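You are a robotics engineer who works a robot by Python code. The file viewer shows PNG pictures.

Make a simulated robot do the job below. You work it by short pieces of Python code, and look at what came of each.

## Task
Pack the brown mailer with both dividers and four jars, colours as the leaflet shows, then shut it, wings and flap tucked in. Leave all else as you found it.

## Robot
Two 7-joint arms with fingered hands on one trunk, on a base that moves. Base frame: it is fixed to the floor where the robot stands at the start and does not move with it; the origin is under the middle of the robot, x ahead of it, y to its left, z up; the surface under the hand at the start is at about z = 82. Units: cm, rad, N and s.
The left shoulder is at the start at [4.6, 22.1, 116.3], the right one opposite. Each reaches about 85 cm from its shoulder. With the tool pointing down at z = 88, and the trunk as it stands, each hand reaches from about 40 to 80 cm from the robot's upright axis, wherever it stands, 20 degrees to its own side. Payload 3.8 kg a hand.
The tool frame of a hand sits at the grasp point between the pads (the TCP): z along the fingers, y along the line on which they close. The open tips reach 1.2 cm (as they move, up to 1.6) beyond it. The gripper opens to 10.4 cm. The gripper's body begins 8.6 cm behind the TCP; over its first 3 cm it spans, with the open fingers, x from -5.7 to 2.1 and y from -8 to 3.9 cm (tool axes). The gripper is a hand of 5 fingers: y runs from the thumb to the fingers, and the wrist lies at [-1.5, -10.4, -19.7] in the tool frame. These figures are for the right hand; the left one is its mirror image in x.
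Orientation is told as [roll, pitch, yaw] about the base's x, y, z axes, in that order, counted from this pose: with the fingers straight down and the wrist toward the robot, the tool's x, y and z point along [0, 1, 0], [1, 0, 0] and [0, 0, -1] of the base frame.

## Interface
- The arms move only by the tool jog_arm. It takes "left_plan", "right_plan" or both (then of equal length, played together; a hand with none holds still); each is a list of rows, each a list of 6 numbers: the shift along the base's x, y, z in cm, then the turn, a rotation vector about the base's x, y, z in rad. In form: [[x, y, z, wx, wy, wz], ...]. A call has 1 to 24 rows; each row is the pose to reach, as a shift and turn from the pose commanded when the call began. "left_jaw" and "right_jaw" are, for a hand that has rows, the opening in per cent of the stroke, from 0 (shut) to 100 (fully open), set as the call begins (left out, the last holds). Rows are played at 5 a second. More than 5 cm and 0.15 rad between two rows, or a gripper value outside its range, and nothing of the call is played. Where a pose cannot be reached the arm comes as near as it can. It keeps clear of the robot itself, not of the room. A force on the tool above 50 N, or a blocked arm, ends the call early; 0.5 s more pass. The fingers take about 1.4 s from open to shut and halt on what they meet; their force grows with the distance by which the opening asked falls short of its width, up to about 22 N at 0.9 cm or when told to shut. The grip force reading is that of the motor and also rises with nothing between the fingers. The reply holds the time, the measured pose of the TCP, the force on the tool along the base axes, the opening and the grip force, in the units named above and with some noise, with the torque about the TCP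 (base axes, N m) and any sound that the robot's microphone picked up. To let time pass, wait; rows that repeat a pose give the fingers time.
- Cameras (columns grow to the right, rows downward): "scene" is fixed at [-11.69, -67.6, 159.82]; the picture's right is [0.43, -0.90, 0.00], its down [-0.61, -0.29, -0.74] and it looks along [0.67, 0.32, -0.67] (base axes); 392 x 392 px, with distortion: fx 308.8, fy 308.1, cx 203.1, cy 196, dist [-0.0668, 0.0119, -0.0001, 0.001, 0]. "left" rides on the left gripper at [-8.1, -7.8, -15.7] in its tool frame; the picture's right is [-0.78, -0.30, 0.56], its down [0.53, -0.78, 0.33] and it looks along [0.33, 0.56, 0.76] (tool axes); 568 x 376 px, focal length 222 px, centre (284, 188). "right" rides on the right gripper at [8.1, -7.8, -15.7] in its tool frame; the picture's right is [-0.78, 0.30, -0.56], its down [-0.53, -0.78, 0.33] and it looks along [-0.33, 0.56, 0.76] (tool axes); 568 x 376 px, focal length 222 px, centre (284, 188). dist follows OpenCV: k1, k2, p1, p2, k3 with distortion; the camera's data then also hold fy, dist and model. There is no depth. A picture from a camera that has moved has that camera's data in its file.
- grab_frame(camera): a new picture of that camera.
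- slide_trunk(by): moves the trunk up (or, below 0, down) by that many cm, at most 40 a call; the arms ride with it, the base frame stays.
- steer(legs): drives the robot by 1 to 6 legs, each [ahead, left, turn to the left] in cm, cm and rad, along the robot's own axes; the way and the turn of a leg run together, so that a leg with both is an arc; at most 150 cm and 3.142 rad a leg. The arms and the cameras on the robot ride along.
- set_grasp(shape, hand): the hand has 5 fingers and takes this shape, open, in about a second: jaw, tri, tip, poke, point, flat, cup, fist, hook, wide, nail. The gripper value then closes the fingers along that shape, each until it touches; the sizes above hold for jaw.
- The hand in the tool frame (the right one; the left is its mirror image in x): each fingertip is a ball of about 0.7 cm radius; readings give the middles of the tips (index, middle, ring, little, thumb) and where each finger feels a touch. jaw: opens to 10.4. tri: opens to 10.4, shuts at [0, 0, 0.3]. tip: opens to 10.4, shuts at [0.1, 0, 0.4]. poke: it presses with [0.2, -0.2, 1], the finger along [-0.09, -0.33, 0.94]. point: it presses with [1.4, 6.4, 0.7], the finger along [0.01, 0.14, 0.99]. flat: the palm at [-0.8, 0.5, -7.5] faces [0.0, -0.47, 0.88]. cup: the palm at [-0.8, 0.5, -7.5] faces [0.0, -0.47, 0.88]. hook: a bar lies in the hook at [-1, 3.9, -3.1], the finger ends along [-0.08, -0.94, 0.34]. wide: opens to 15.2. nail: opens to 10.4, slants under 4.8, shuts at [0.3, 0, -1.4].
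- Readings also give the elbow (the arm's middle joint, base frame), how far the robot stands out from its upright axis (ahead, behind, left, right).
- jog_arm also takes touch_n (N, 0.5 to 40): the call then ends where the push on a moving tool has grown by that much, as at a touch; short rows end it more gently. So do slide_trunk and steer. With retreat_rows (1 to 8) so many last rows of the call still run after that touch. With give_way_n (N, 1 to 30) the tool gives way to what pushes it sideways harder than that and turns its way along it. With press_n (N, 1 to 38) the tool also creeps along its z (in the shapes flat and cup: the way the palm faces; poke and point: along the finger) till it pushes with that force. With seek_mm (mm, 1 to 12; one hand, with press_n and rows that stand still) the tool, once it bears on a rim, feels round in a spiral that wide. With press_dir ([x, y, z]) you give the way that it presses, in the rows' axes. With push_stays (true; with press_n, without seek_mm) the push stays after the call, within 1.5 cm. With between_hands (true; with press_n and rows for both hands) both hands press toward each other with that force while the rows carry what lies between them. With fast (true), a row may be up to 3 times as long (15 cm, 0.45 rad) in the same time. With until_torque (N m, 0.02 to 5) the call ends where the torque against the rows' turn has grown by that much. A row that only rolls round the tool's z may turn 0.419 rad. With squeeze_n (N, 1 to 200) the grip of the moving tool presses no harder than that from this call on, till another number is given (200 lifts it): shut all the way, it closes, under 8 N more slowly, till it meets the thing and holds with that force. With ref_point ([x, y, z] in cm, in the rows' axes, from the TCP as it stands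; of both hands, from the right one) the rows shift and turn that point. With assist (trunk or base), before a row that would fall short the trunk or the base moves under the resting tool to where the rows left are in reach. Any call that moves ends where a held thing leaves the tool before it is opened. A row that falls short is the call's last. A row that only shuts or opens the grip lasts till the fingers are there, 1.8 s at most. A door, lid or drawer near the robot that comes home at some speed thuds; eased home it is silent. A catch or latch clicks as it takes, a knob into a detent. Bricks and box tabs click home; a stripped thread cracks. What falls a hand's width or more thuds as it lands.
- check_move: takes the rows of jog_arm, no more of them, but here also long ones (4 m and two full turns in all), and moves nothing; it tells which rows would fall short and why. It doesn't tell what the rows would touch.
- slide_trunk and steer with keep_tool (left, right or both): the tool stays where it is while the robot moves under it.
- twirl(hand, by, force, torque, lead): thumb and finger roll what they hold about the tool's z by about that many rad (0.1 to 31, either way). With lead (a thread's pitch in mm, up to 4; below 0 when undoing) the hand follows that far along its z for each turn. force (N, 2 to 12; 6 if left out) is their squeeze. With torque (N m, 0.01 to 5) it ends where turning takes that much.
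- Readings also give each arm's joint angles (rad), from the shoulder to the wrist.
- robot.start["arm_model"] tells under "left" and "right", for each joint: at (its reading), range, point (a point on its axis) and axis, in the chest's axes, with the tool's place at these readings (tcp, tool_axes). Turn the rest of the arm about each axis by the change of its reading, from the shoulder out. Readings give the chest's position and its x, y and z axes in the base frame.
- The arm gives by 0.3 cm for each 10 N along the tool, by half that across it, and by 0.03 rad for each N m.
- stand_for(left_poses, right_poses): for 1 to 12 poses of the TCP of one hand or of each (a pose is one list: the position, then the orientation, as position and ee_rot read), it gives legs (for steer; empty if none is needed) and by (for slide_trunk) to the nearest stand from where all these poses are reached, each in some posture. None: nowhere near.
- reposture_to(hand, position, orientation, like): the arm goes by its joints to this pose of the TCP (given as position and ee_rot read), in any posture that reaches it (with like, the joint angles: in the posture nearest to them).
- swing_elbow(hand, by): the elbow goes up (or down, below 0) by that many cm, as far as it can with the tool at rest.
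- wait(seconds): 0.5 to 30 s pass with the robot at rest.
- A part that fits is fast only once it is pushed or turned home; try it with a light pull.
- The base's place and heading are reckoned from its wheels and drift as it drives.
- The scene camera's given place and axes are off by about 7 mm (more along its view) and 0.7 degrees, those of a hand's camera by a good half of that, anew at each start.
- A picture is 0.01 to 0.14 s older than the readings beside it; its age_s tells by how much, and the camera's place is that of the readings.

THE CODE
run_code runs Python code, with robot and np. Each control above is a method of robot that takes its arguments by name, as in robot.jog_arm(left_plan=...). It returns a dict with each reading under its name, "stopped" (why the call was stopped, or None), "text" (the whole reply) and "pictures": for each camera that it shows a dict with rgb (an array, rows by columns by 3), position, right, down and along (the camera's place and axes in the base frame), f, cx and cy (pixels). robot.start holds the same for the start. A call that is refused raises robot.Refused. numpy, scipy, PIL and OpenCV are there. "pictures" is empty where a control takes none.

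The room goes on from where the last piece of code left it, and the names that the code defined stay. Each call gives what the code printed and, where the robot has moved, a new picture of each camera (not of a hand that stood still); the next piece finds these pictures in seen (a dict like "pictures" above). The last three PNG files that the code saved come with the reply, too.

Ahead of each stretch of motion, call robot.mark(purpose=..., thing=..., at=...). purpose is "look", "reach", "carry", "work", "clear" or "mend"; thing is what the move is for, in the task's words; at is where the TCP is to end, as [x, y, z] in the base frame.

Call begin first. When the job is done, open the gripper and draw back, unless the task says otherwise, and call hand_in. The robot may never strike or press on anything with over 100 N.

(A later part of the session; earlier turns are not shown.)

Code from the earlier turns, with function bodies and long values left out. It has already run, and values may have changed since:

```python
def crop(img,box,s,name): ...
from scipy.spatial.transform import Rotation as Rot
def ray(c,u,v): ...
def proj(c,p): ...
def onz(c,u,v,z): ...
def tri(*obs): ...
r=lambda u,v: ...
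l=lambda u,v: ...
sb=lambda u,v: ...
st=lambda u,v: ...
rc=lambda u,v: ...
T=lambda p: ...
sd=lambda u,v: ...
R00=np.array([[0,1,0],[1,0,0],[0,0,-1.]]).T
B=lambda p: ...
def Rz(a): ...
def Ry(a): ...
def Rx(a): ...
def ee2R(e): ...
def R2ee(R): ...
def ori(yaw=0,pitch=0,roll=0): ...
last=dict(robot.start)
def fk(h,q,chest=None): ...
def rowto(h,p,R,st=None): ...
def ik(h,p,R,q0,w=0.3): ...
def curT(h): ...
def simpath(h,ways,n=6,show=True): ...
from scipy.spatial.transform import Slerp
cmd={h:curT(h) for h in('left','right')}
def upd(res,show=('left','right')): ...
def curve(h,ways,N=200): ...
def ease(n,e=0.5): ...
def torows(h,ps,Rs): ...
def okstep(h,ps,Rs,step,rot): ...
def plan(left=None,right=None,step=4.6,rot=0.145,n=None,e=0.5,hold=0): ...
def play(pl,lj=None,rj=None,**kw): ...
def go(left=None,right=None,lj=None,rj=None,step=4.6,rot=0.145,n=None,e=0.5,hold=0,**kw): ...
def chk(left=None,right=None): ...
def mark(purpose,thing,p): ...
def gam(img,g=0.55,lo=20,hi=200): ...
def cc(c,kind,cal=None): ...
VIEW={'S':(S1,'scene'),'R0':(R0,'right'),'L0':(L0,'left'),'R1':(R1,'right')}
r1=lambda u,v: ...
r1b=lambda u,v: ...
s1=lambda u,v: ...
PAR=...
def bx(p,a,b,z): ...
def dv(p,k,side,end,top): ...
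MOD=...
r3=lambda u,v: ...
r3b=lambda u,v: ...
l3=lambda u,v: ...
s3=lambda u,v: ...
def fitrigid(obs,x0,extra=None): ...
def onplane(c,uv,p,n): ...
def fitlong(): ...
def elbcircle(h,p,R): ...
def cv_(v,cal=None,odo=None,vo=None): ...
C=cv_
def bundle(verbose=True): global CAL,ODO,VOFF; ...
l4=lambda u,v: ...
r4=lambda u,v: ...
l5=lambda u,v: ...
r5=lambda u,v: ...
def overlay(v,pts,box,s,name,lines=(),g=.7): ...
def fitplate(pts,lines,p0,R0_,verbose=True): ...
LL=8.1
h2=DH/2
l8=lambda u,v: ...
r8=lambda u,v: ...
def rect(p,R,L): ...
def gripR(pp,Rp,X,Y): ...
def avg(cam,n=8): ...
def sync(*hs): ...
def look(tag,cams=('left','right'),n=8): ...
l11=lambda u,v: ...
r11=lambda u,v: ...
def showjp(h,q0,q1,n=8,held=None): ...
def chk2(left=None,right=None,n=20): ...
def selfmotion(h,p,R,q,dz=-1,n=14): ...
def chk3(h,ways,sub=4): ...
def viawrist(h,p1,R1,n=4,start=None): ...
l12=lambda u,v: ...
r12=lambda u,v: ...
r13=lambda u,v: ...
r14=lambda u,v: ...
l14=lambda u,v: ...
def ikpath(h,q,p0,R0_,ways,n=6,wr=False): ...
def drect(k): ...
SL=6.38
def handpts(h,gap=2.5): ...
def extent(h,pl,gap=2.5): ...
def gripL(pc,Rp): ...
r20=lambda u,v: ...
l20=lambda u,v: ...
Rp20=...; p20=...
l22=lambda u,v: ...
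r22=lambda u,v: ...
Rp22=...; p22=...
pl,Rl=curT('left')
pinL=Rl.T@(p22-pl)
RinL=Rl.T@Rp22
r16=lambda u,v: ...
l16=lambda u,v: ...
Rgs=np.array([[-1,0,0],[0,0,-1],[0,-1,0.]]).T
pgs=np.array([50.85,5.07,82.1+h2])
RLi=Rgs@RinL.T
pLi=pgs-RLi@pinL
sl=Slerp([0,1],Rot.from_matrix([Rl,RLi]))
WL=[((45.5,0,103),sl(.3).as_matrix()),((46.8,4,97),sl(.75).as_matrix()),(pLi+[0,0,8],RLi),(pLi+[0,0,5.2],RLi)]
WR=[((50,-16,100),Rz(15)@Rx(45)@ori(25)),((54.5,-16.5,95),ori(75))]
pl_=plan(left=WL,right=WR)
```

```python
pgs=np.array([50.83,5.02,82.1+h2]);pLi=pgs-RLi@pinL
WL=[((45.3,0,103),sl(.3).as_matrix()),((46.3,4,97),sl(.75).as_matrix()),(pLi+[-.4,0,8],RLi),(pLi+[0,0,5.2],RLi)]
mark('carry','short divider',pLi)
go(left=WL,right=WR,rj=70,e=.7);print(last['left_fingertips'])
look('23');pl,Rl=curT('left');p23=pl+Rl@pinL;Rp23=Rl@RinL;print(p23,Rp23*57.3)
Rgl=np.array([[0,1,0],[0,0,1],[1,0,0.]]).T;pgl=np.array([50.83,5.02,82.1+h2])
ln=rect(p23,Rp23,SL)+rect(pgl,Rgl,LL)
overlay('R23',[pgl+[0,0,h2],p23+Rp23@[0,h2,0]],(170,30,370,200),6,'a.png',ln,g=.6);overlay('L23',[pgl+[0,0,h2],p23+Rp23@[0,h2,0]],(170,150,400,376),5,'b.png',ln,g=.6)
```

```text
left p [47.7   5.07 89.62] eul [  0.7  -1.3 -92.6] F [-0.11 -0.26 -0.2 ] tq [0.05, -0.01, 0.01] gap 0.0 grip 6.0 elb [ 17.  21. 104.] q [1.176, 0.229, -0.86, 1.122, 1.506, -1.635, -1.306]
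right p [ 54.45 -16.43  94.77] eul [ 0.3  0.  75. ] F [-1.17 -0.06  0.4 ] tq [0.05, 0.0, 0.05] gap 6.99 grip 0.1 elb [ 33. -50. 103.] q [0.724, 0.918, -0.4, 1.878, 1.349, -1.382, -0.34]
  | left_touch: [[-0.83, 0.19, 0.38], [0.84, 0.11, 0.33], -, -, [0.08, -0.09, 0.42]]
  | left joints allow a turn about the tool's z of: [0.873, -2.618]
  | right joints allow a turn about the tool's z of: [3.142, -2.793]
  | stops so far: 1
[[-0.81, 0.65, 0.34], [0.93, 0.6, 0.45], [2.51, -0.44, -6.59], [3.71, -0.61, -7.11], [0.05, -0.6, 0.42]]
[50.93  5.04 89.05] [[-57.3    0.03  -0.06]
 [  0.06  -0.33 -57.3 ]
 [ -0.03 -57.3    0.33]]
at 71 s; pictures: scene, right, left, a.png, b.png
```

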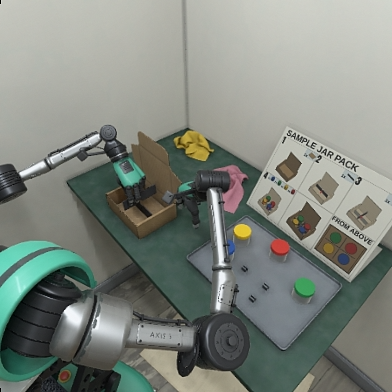

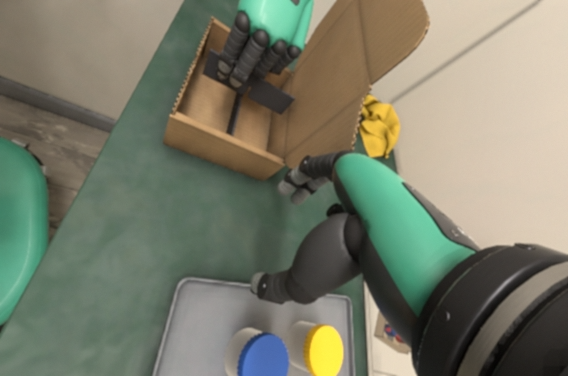

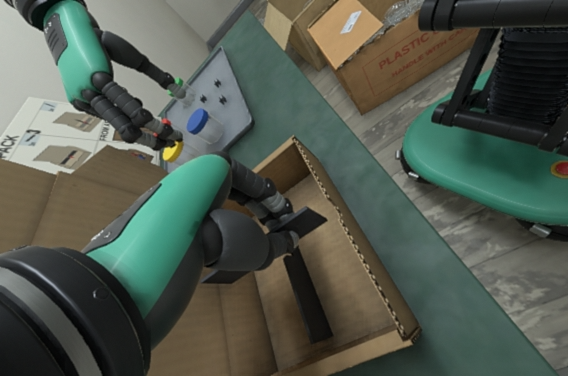

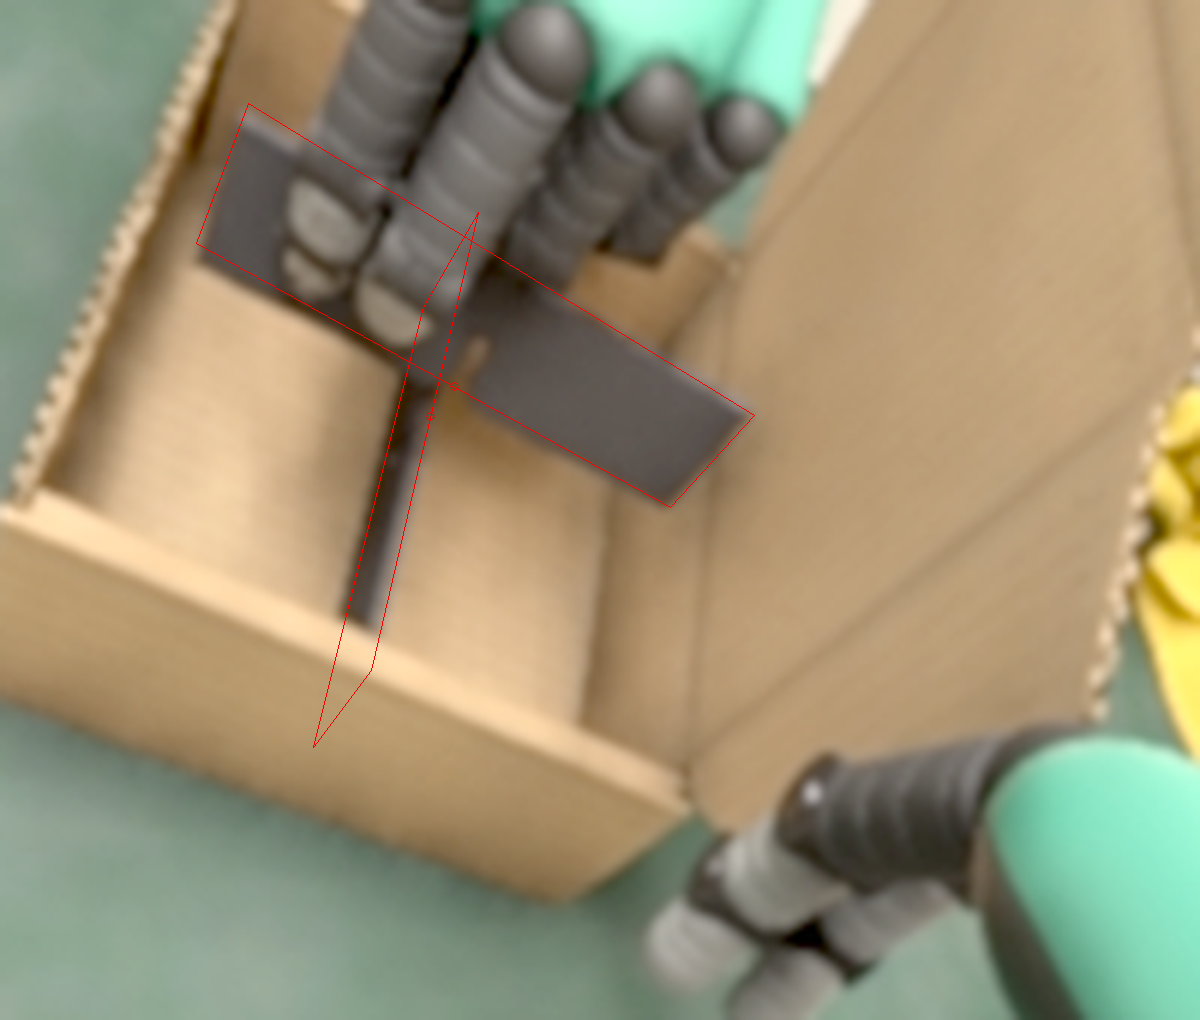

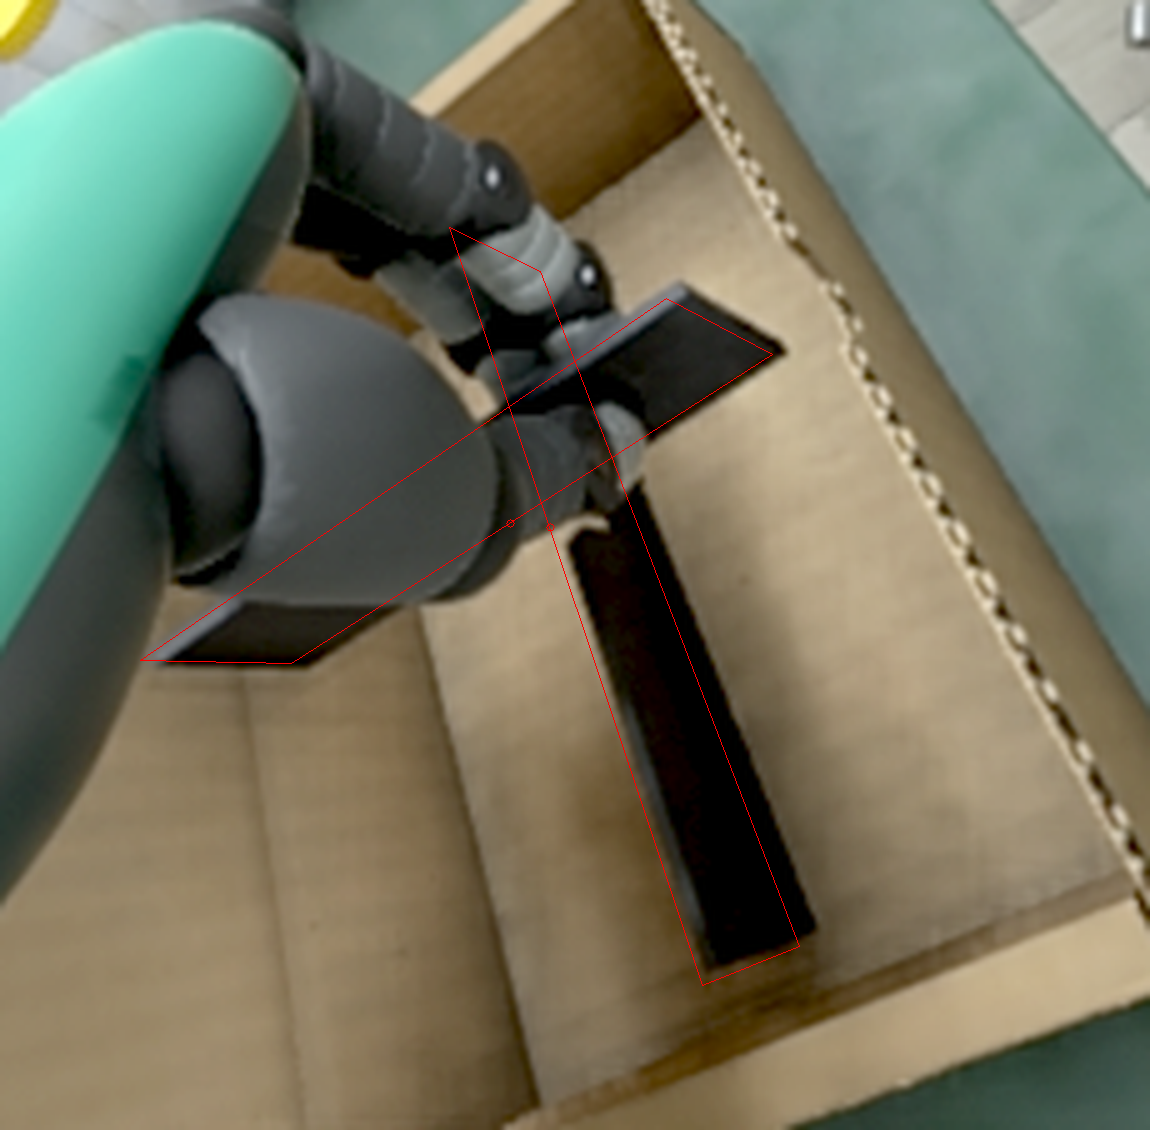

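```python
look('23',n=16)
overlay('R23',[],(195,40,305,145),11,'a.png',g=.55)
crop(gam(VIEW['L23'][0]['rgb'],.45,0,180),(195,195,345,355),7.5,'b.png')
```

```text
at 71 s; pictures: a.png, b.png
```

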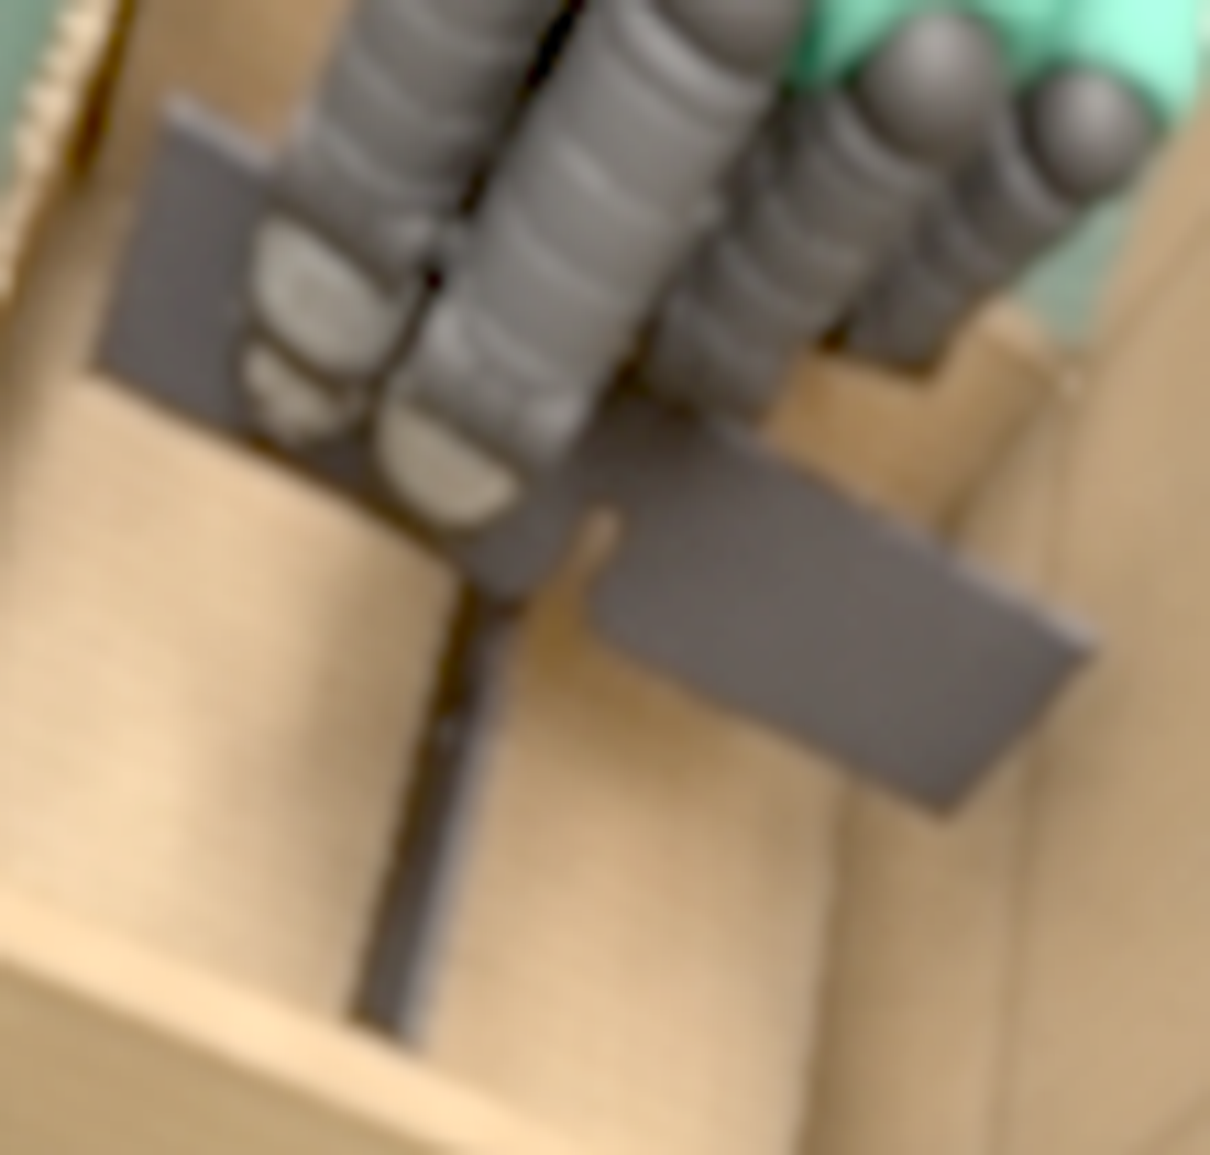

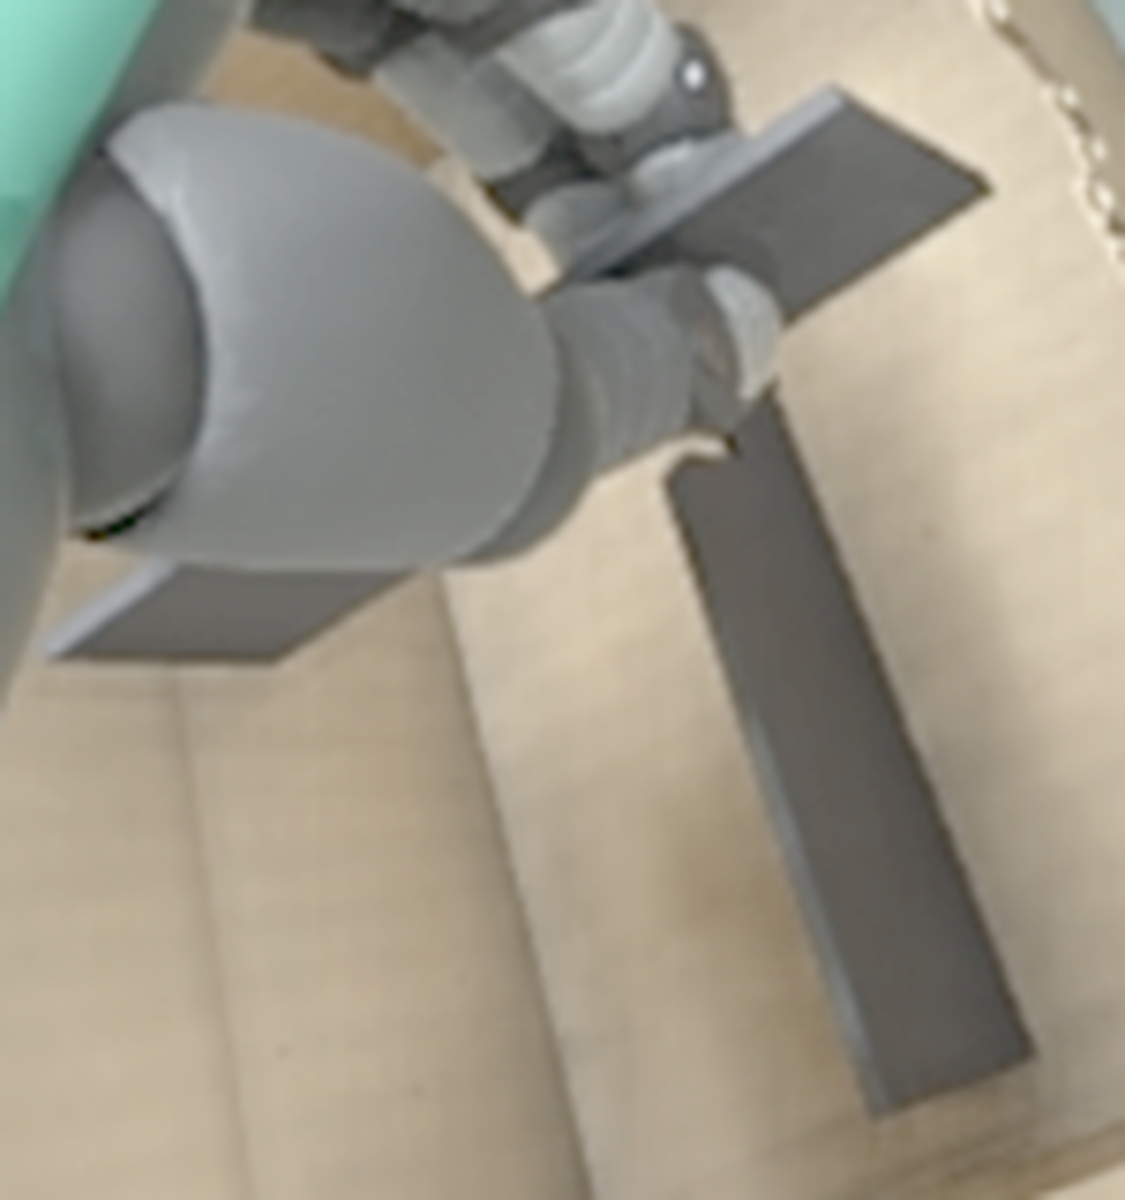

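```python
r23=lambda u,v:(195+u/11,40+v/11);l23=lambda u,v:(195+u/7.5,195+v/7.5)
p23,Rp23=fitplate([('R23',(SL,-h2,-.15),r23(176,90)),('R23',(SL,h2,.15),r23(84,370)),('R23',(-SL,-h2,.15),r23(1100,655)),('R23',(-SL,h2,.15),r23(945,822)),
 ('L23',(SL,-h2,.15),l23(835,84)),('L23',(SL,h2,-.15),l23(994,187)),('L23',(-SL,h2,-.15),l23(276,664)),('L23',(-SL,-h2,-.15),l23(58,660)),('L23',(-SL,-h2,.15),l23(40,655))],[],p23,Rp23)
print(p23,Rp23*57.3)
pg23,Rg23=fitplate([('L23',(LL,-h2,-.15),l23(1036,1055)),('L23',(LL,h2,-.15),l23(886,1117)),('L23',(LL,h2,.15),l23(868,1120)),('L23',(.6,h2,-.15),l23(667,482))],
 [('L23',(LL,-h2,-.15),(-LL,-h2,-.15),l23(778,395)),('R23',(LL,-h2,-.15),(-LL,-h2,-.15),r23(348,1010)),('R23',(LL,-h2,-.15),(-LL,-h2,-.15),r23(455,590)),('R23',(LL,h2,.15),(-LL,h2,.15),r23(426,1035)),('R23',(LL,h2,.15),(-LL,h2,.15),r23(518,650)),('R23',(LL,h2,-.15),(-LL,h2,-.15),r23(402,1035)),('R23',(LL,h2,-.15),(-LL,h2,-.15),r23(488,680))],pgl,Rgl)
print(pg23,Rg23*57.3)
print('short slot',Rp23.T@(onplane(C('R23'),r23(606,512),p23,Rp23[:,2])-p23),'long slot',Rg23.T@(onplane(C('L23'),l23(735,447),pg23-.15*Rg23[:,2],Rg23[:,2])-pg23))
print('mouths',p23+Rp23@[0,h2,0],pg23+Rg23@[0,h2,0], 'spot',onz(C('L23'),*l23(930,532),82.1))
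```

```text
res [-1.9  0.1 -2.3 -0.3 -1.2 -0.1 -0.8  0.5 -0.6  0.5 -0.5  0.2 -0.8  0.4 -1.3  1.3  0.7 -1.1] sd [0.02 0.02 0.03 0.62 0.23 0.19]
[50.77  5.01 88.79] [[-57.29   0.54   1.15]
 [ -1.17  -1.91 -57.26]
 [ -0.5  -57.27   1.92]]
res [-0.4  0.1  0.2 -0.5 -0.2  0.4  0.6  0.1  0.6 -0.9 -0.7  0.2  0.1  0.2  0.1] sd [0.04 0.02 0.11 0.55 0.61 0.32]
[50.8   4.87 83.6 ] [[ 0.2   1.39 57.28]
 [57.3   0.26 -0.2 ]
 [-0.27 57.28 -1.39]]
short slot [-0.08 -0.02 -0.  ] long slot [-0.16 -0.13 -0.15]
mouths [50.79  4.94 86.88] [50.85  4.88 85.51] spot [48.87  6.79 82.1 ]
at 71 s; pictures: none, as the robot has not moved
```

```python
p0,R0_=cmd['left'];pm=np.array([50.79,4.94,86.88])
Rc=Rz(-.7)@Rx(1.0);p1=pm+Rc@(p0-pm)+[.05,-.08,0];R1=Rc@R0_
mark('work','short divider',p1+[0,0,-5])
res=go(left=[(p1+[0,0,-.7],R1),(p1+[0,0,-3.2],R1)],n=10,e=0,touch_n=2.5);print(last['left_fingertips'])
look('24')
overlay('R24',[],(195,50,305,155),11,'a.png',g=.55)
crop(gam(VIEW['L24'][0]['rgb'],.45,0,180),(195,195,345,355),7.5,'b.png')
```

```text
left p [47.66  5.   86.52] eul [  0.5  -0.3 -93. ] F [-0.13  0.05 -0.5 ] tq [-0.01, 0.02, -0.05] gap 0.0 grip 5.9 elb [ 17.  20. 103.] q [1.147, 0.211, -0.885, 1.077, 1.473, -1.599, -1.358]
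  | left_touch: [[-0.94, 0.23, 0.34], [0.92, 0.11, 0.41], -, -, [0.05, -0.11, 0.37]]
  | left joints allow a turn about the tool's z of: [0.698, -2.793]
  | stops so far: 1
[[-0.89, 0.76, 0.34], [0.93, 0.6, 0.45], [2.51, -0.44, -6.59], [3.71, -0.61, -7.11], [0.1, -0.64, 0.43]]
at 74 s; pictures: scene, left, a.png, b.png
```

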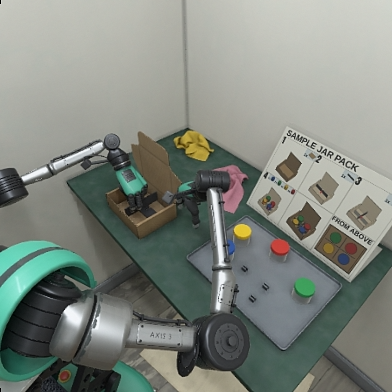

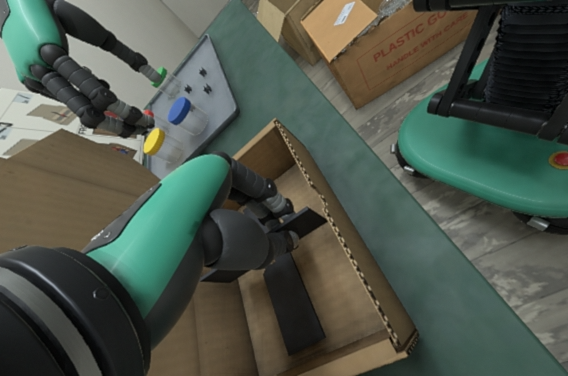

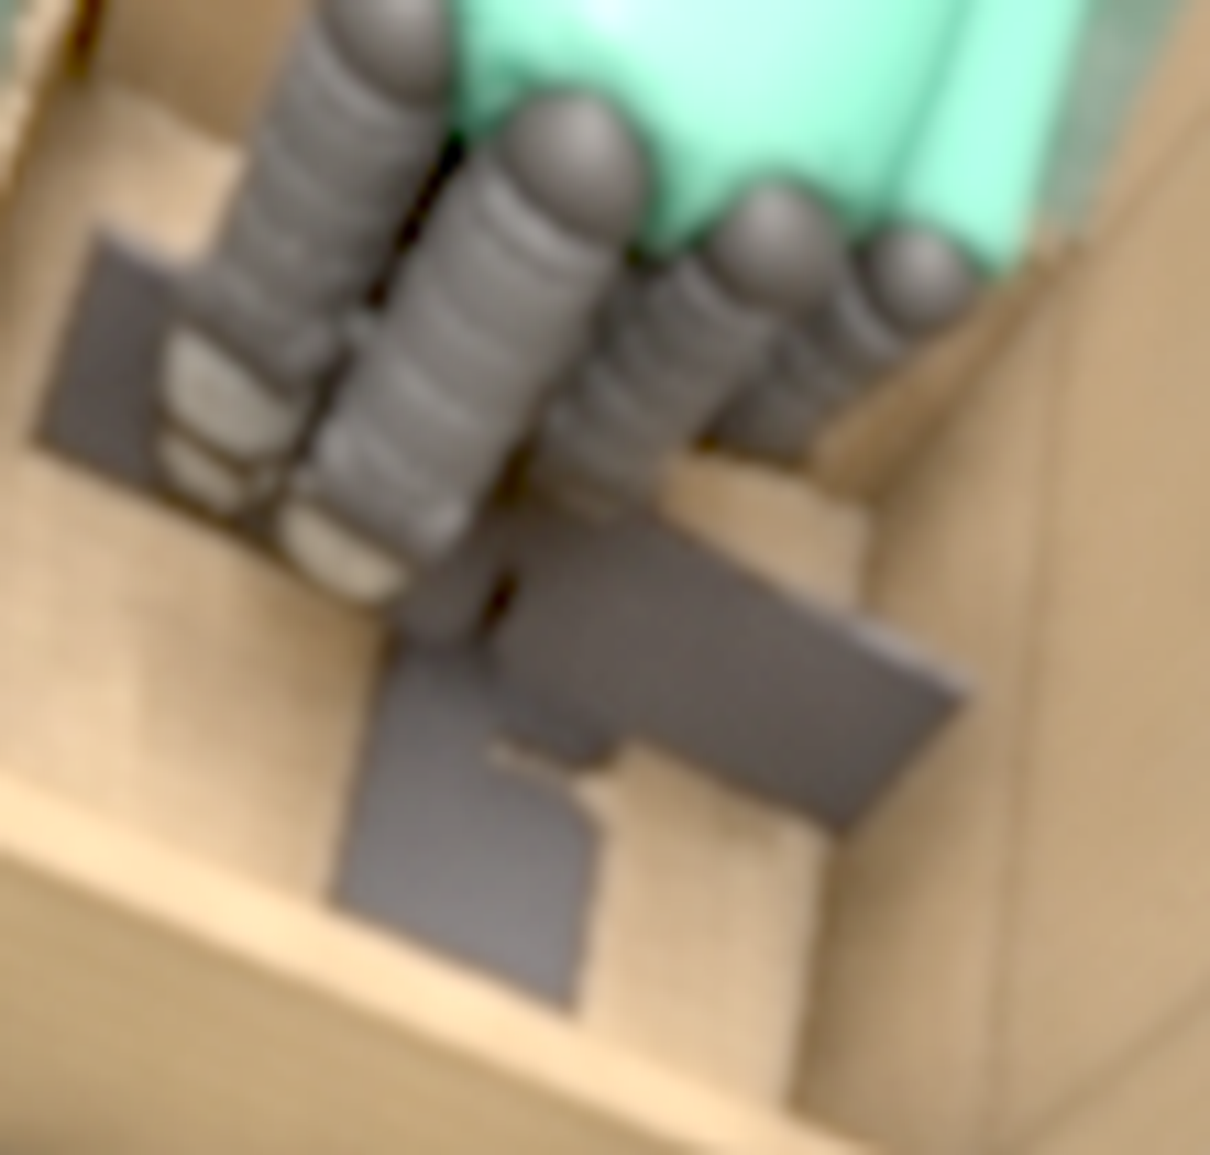

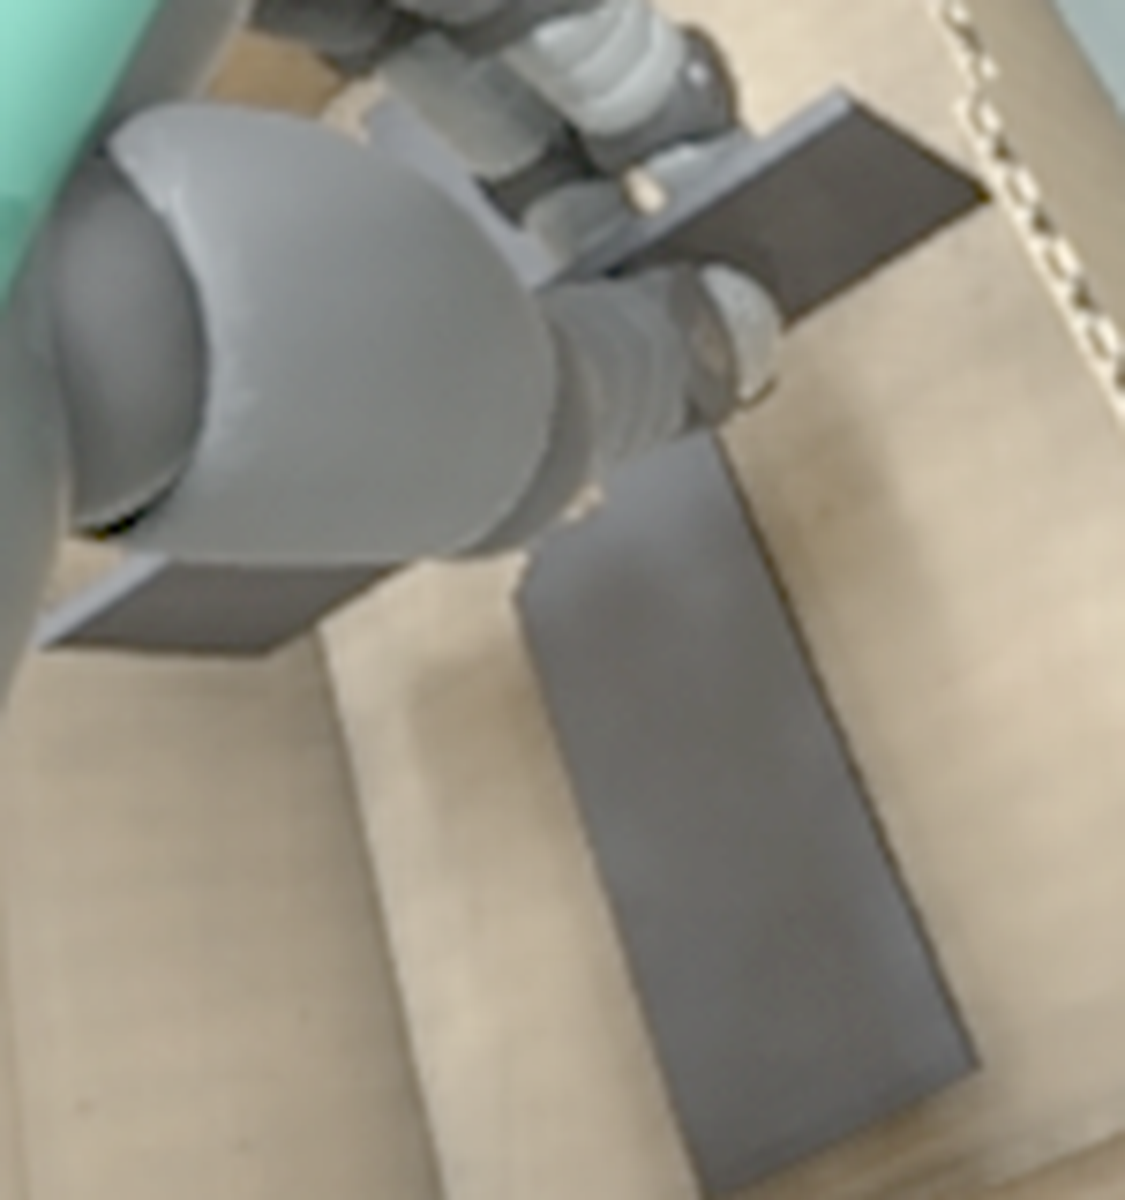

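```python
r24=lambda u,v:(195+u/11,50+v/11)
pl,Rl=curT('left')
p24,Rp24=fitplate([('R24',(SL,-h2,-.15),r24(103,222)),('R24',(SL,h2,.15),r24(27,438)),('R24',(-SL,-h2,.15),r24(975,697)),('R24',(-SL,h2,.15),r24(848,838)),
 ('L24',(SL,-h2,.15),l23(842,85)),('L24',(SL,h2,-.15),l23(995,199)),('L24',(-SL,h2,-.15),l23(268,658)),('L24',(-SL,-h2,-.15),l23(40,650))],[],pl+Rl@pinL,Rl@RinL)
print(p24,Rp24*57.3);pinL=Rl.T@(p24-pl);RinL=Rl.T@Rp24;print(pinL,RinL*57.3)
print('long',[onz(C('L24'),*l23(*p),82.4) for p in[(981,1066),(714,435),(514,597),(700,1195)]],[onz(C('R24'),*r24(*p),82.4) for p in[(330,900),(575,1010),(602,828),(490,745)]])
bp=[MOD[k](PAR) for k in('BLt','FLt','BRt','FRt','FRb','BRb','BLf','BRf')]
overlay('R24',bp,(150,0,330,200),6,'a.png');overlay('L24',bp,(200,100,440,376),4.4,'b.png')
```

```text
res [-2.  -0.8 -1.8  0.3 -0.9  0.5 -0.9  0.7 -0.5  0.3 -0.1  0.2 -1.2  0.7 -0.2  0.2] sd [0.02 0.02 0.03 0.62 0.26 0.19]
[50.92  4.9  85.58] [[-57.28   1.67  -0.09]
 [  0.13   1.21 -57.29]
 [ -1.67 -57.26  -1.21]]
[ 3.26 -0.07  0.97] [[-57.21   1.09   2.93]
 [  2.9   -1.64  57.2 ]
 [  1.17  57.27   1.58]]
long [array([49.63, 12.94, 82.4 ]), array([49.91,  5.27, 82.4 ]), array([53.82,  5.7 , 82.4 ]), array([53.65, 12.95, 82.4 ])] [array([50.36,  0.81, 82.4 ]), array([54.17,  0.81, 82.4 ]), array([54.04,  4.27, 82.4 ]), array([52.07,  4.78, 82.4 ])]
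at 74 s; pictures: a.png, b.png
```

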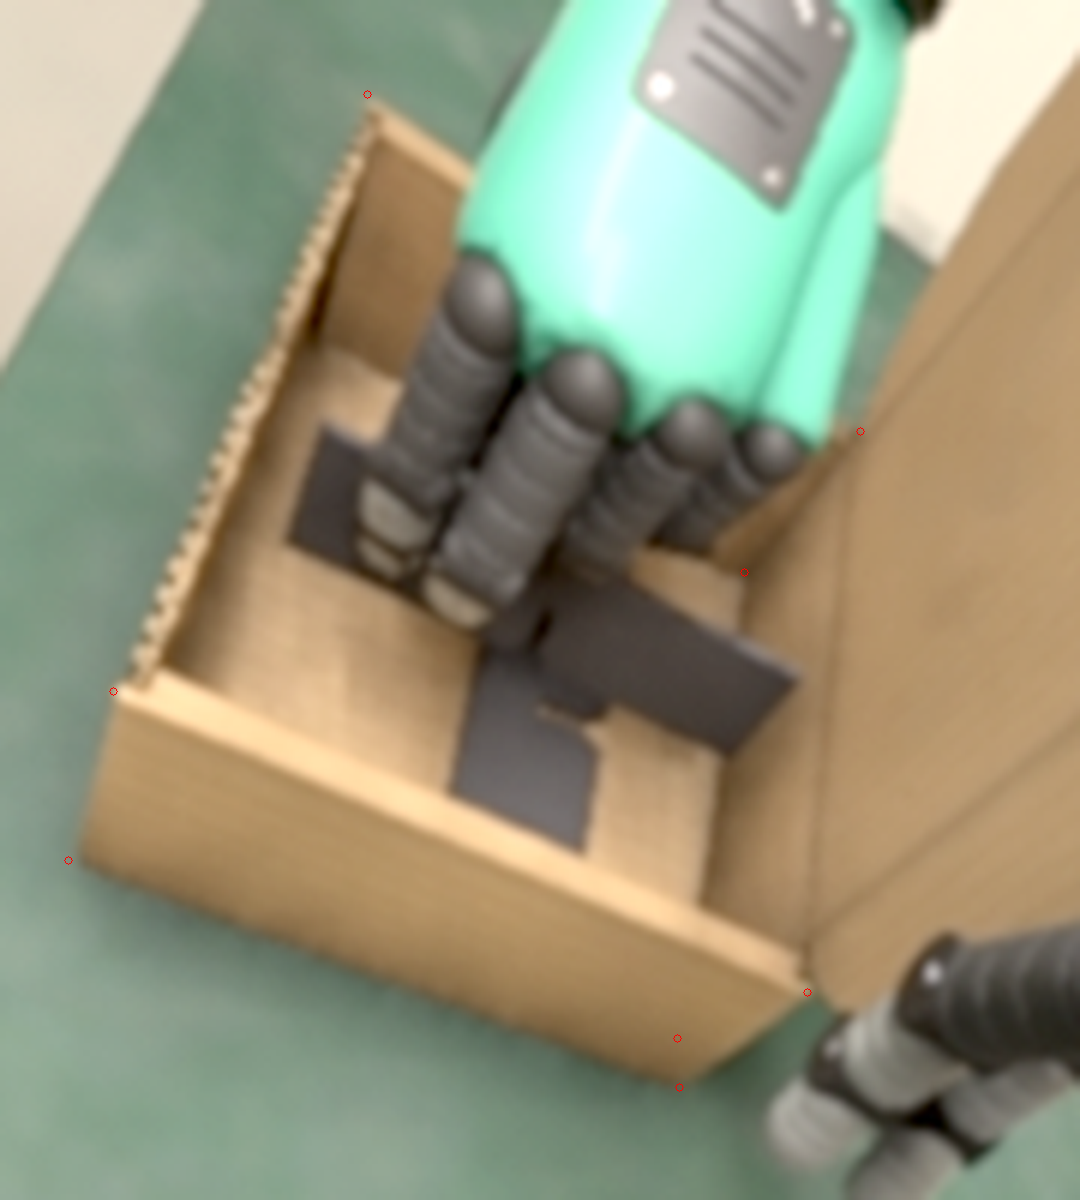

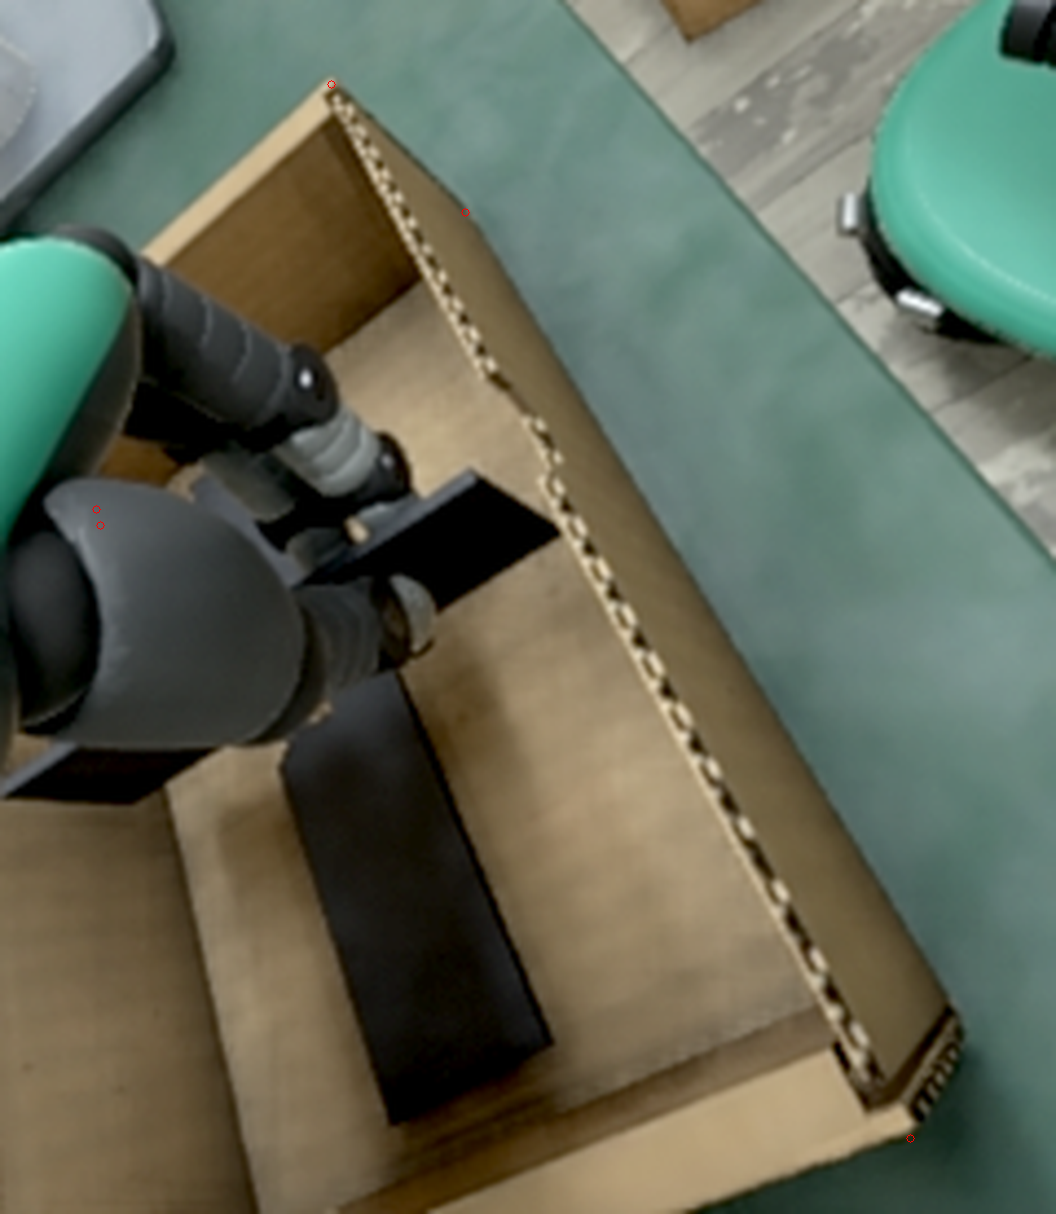

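```python
pinL=np.array([3.25,-.1,.7])
Rpk=np.array([[0,-1,0],[0,0,-1],[1,0,0.]]).T;print(np.linalg.det(Rpk));ppk=np.array([50.3,23.6,81.75+h2])
RLk=Rpk@RinL.T;pLk=ppk-RLk@pinL;print(pLk,np.degrees(Rot.from_matrix(RLk@R00.T).as_euler('xyz')))
p0,R0_=cmd['left'];sl=Slerp([0,1],Rot.from_matrix([R0_,RLk]))
WL=[(p0+[-.2,0,3.5],R0_),(p0+[-.6,.3,6.3],sl(.04).as_matrix()),((47.5,10,93.5),sl(.55).as_matrix()),(pLk+[-.3,-1,7.5],sl(.97).as_matrix()),(pLk+[0,0,1.2],RLk)]
pl_=plan(left=WL,e=.6);extent('left',pl_,0);print(chk2(left=WL))
for p,R in list(zip(*pl_['left']))[::2]: print(p,[(p+R@(pinL+RinL@np.array([a*SL,h2,0]))).round(1) for a in(1,-1)])
print(ikpath('left',np.array(last['left_joint angles']),*curT('left'),WL,2))
```

```text
1.0
[50.21 20.36 84.42] [-1.09 -1.64 -2.9 ]
left n 18 max u near lid 54.3 max v 27.6 min z 84.4
every row is in reach
[47.59  4.95 88.1 ] [array([44.5,  5. , 85.3]), array([57.3,  4.9, 85.7])]
[47.05  5.21 92.81] [array([44.,  5., 90.]), array([56.7,  5.7, 90.4])]
[47.08  6.11 93.2 ] [array([44.1,  5.3, 90.4]), array([56.5,  8.6, 90.8])]
[47.2   7.48 93.42] [array([44.6,  5.9, 90.7]), array([55.7, 12.2, 91. ])]
[47.43  9.42 93.5 ] [array([45.3,  7.2, 90.8]), array([54.3, 16.3, 91. ])]
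[48.08 12.72 93.36] [array([46.7, 10. , 90.6]), array([52.8, 21.1, 90.8])]
[49.25 17.04 92.77] [array([48.6, 14. , 90.1]), array([51.7, 26.4, 90.2])]
[49.93 19.43 91.85] [array([49.9, 16.3, 89.2]), array([50.5, 29. , 89.2])]
[50.16 20.21 87.54] [array([50.2, 17.1, 84.9]), array([50.4, 29.8, 84.9])]
(array([ 0.85,  0.54, -0.68,  1.54,  0.77, -1.16,  0.13]), {'err': np.float64(0.0), 'tr': np.float64(4.4), 'ev': 27, 'ez': 99, 'j6': np.float64(1.16), 'mg': np.float64(0.35)})
at 74 s; pictures: scene
```

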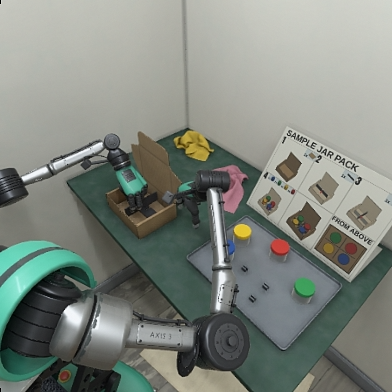

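```python
mark('mend','short divider',pLk)
play(pl_);print(last['left_fingertips'])
look('25',('left',),4)
go(left=[(pLk+[0,0,-.7],RLk)],n=10,e=0,touch_n=1.5);print(last['left_fingertips'])
look('26')
crop(gam(VIEW['L25'][0]['rgb'],.45,0,180),(195,195,345,300),7.5,'a.png')
crop(gam(VIEW['L26'][0]['rgb'],.45,0,180),(195,195,345,300),7.5,'b.png')
```

```text
left p [50.28 20.38 85.5 ] eul [-1.2 -1.5 -3. ] F [-0.54  0.75  0.  ] tq [-0.02, -0.01, -0.02] gap 0.0 grip 6.3 elb [ 7. 27. 99.] q [0.888, 0.571, -0.737, 1.539, 0.81, -1.136, 0.155]
  | left_touch: [[-0.89, 0.15, 0.38], [0.92, 0.05, 0.39], -, -, [0.16, -0.18, 0.29]]
  | left joints allow a turn about the tool's z of: [1.396, -2.443]
  | stops so far: 1
[[-0.89, 0.76, 0.34], [0.93, 0.6, 0.45], [2.51, -0.44, -6.59], [3.71, -0.61, -7.11], [-0.02, -0.67, 0.35]]
left p [50.16 20.35 84.6 ] eul [-1.2 -1.5 -3. ] F [-0.84 -0.58  1.7 ] tq [0.0, -0.01, -0.03] gap 0.0 grip 6.1 elb [ 7. 27. 99.] q [0.887, 0.576, -0.761, 1.525, 0.81, -1.105, 0.159]
  | left_touch: [[-0.9, 0.18, 0.3], [0.96, 0.12, 0.37], -, -, [0.02, -0.22, 0.36]]
  | left joints allow a turn about the tool's z of: [1.396, -2.269]
  | stops so far: 1
  | stopped in row 7 (left hand): the force on the tool changed by as much as was asked; the commanded pose now lies on the row's line, as far along as the tool got
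STOPPED stopped in row 7 (left hand): the force on the tool changed by as much as was asked; the commanded pose now lies on the row's line, as far along as the tool got
[[-0.89, 0.76, 0.34], [0.93, 0.6, 0.45], [2.51, -0.44, -6.59], [3.71, -0.61, -7.11], [-0.02, -0.67, 0.35]]
at 80 s; pictures: scene, left, a.png, b.png
```

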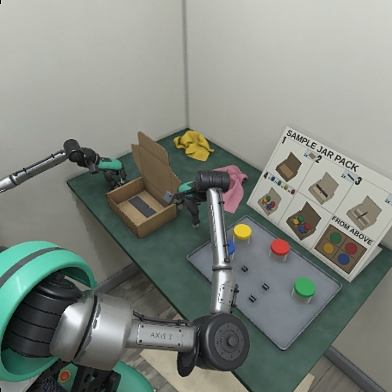

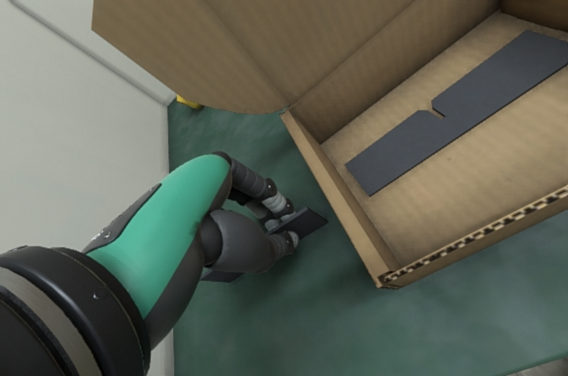

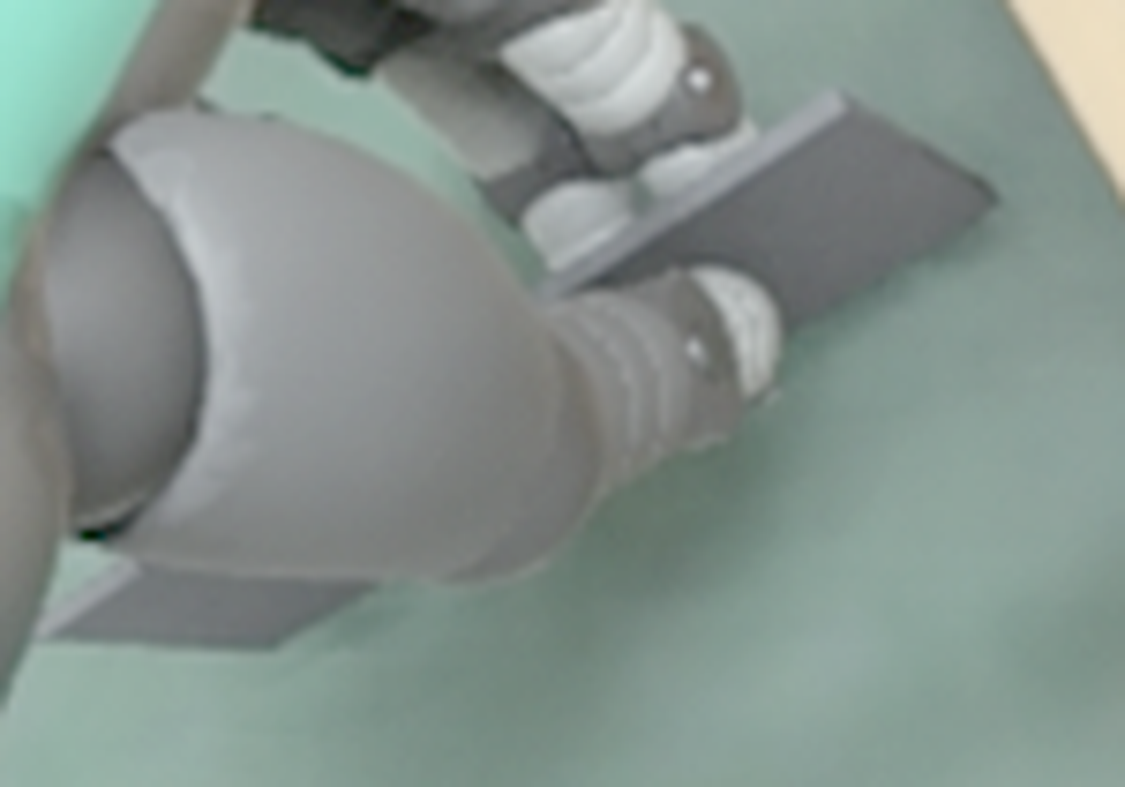

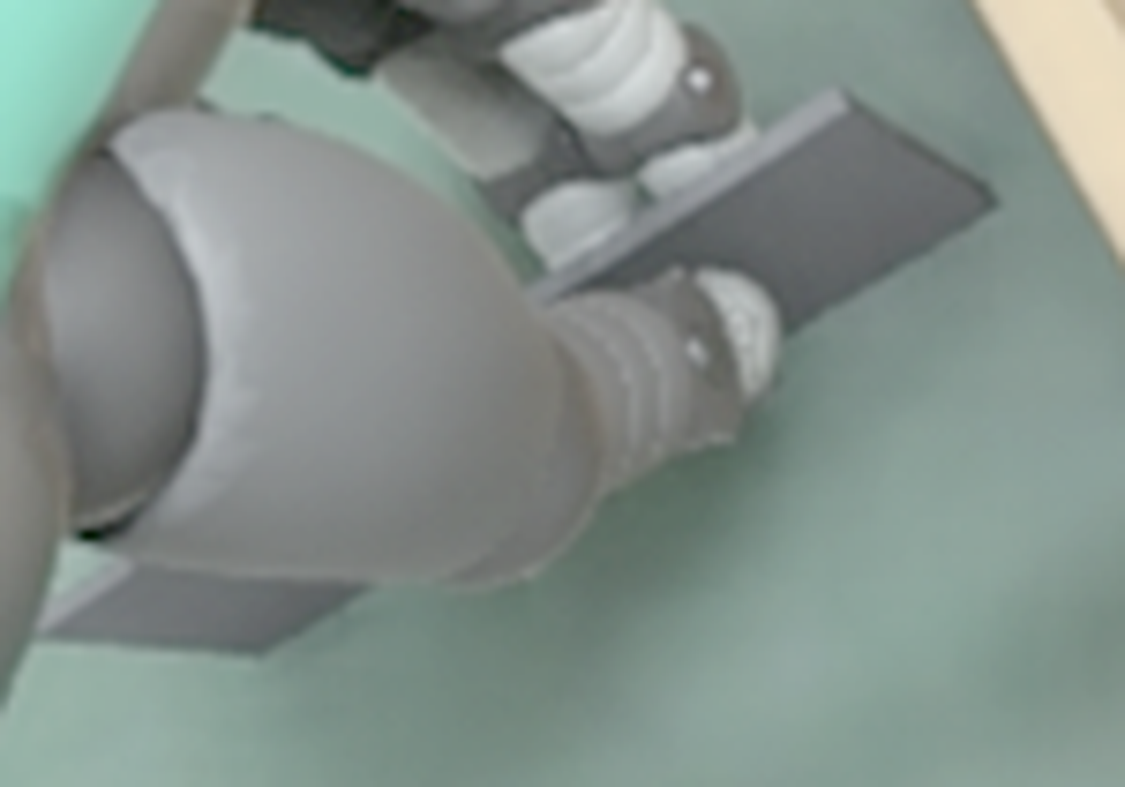

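```python
p0,R0_=cmd['left'];PARK=curT('left');mark('clear','short divider',p0+[0,0,8])
go(left=[(p0,R0_)],n=1,lj=20)
go(left=[(p0+[0,0,4],R0_),(p0+[-.5,-1,8.5],R0_)],step=2.4,e=.8)
upd(robot.set_grasp(shape='nail',hand='left'),('left',));print(last['left_fingertips'])
look('27')
overlay('L27',[],(200,40,568,340),3.4,'a.png')
overlay('R27',[],(160,0,320,180),6,'b.png')
```

```text
left p [50.29 20.33 84.54] eul [-1.2 -1.5 -3. ] F [ 0.09  0.04 -0.7 ] tq [0.0, 0.03, -0.02] gap 2.01 grip 0.0 elb [ 7. 27. 99.] q [0.883, 0.579, -0.759, 1.531, 0.81, -1.105, 0.162]
  | left_mean force: [0.03, 0.03, 0.65]
  | right_mean force: [-0.06, 0.1, -0.11]
  | left joints allow a turn about the tool's z of: [1.396, -2.269]
  | stops so far: 1
left p [49.69 19.43 92.91] eul [-1.2 -1.5 -3. ] F [ 1.01  0.43 -0.4 ] tq [-0.01, 0.03, 0.02] gap 2.01 grip 0.0 elb [  8.  28. 101.] q [0.99, 0.592, -0.712, 1.642, 0.859, -1.297, 0.22]
  | left joints allow a turn about the tool's z of: [1.571, -2.443]
  | stops so far: 1
left p [49.69 19.46 92.89] eul [-1.2 -1.5 -3. ] F [ 0.05  0.13 -0.6 ] tq [-0.02, 0.02, -0.03] gap 9.6 grip 0.1 elb [  8.  28. 101.] q [0.99, 0.592, -0.712, 1.642, 0.859, -1.297, 0.22]
  | stops so far: 1
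[[-0.06, 5.52, 0.25], [0.89, -0.38, -4.48], [2.44, -0.76, -5.52], [3.51, -0.86, -6.24], [-0.15, -5.78, 0.2]]
at 85 s; pictures: scene, left, a.png, b.png
```

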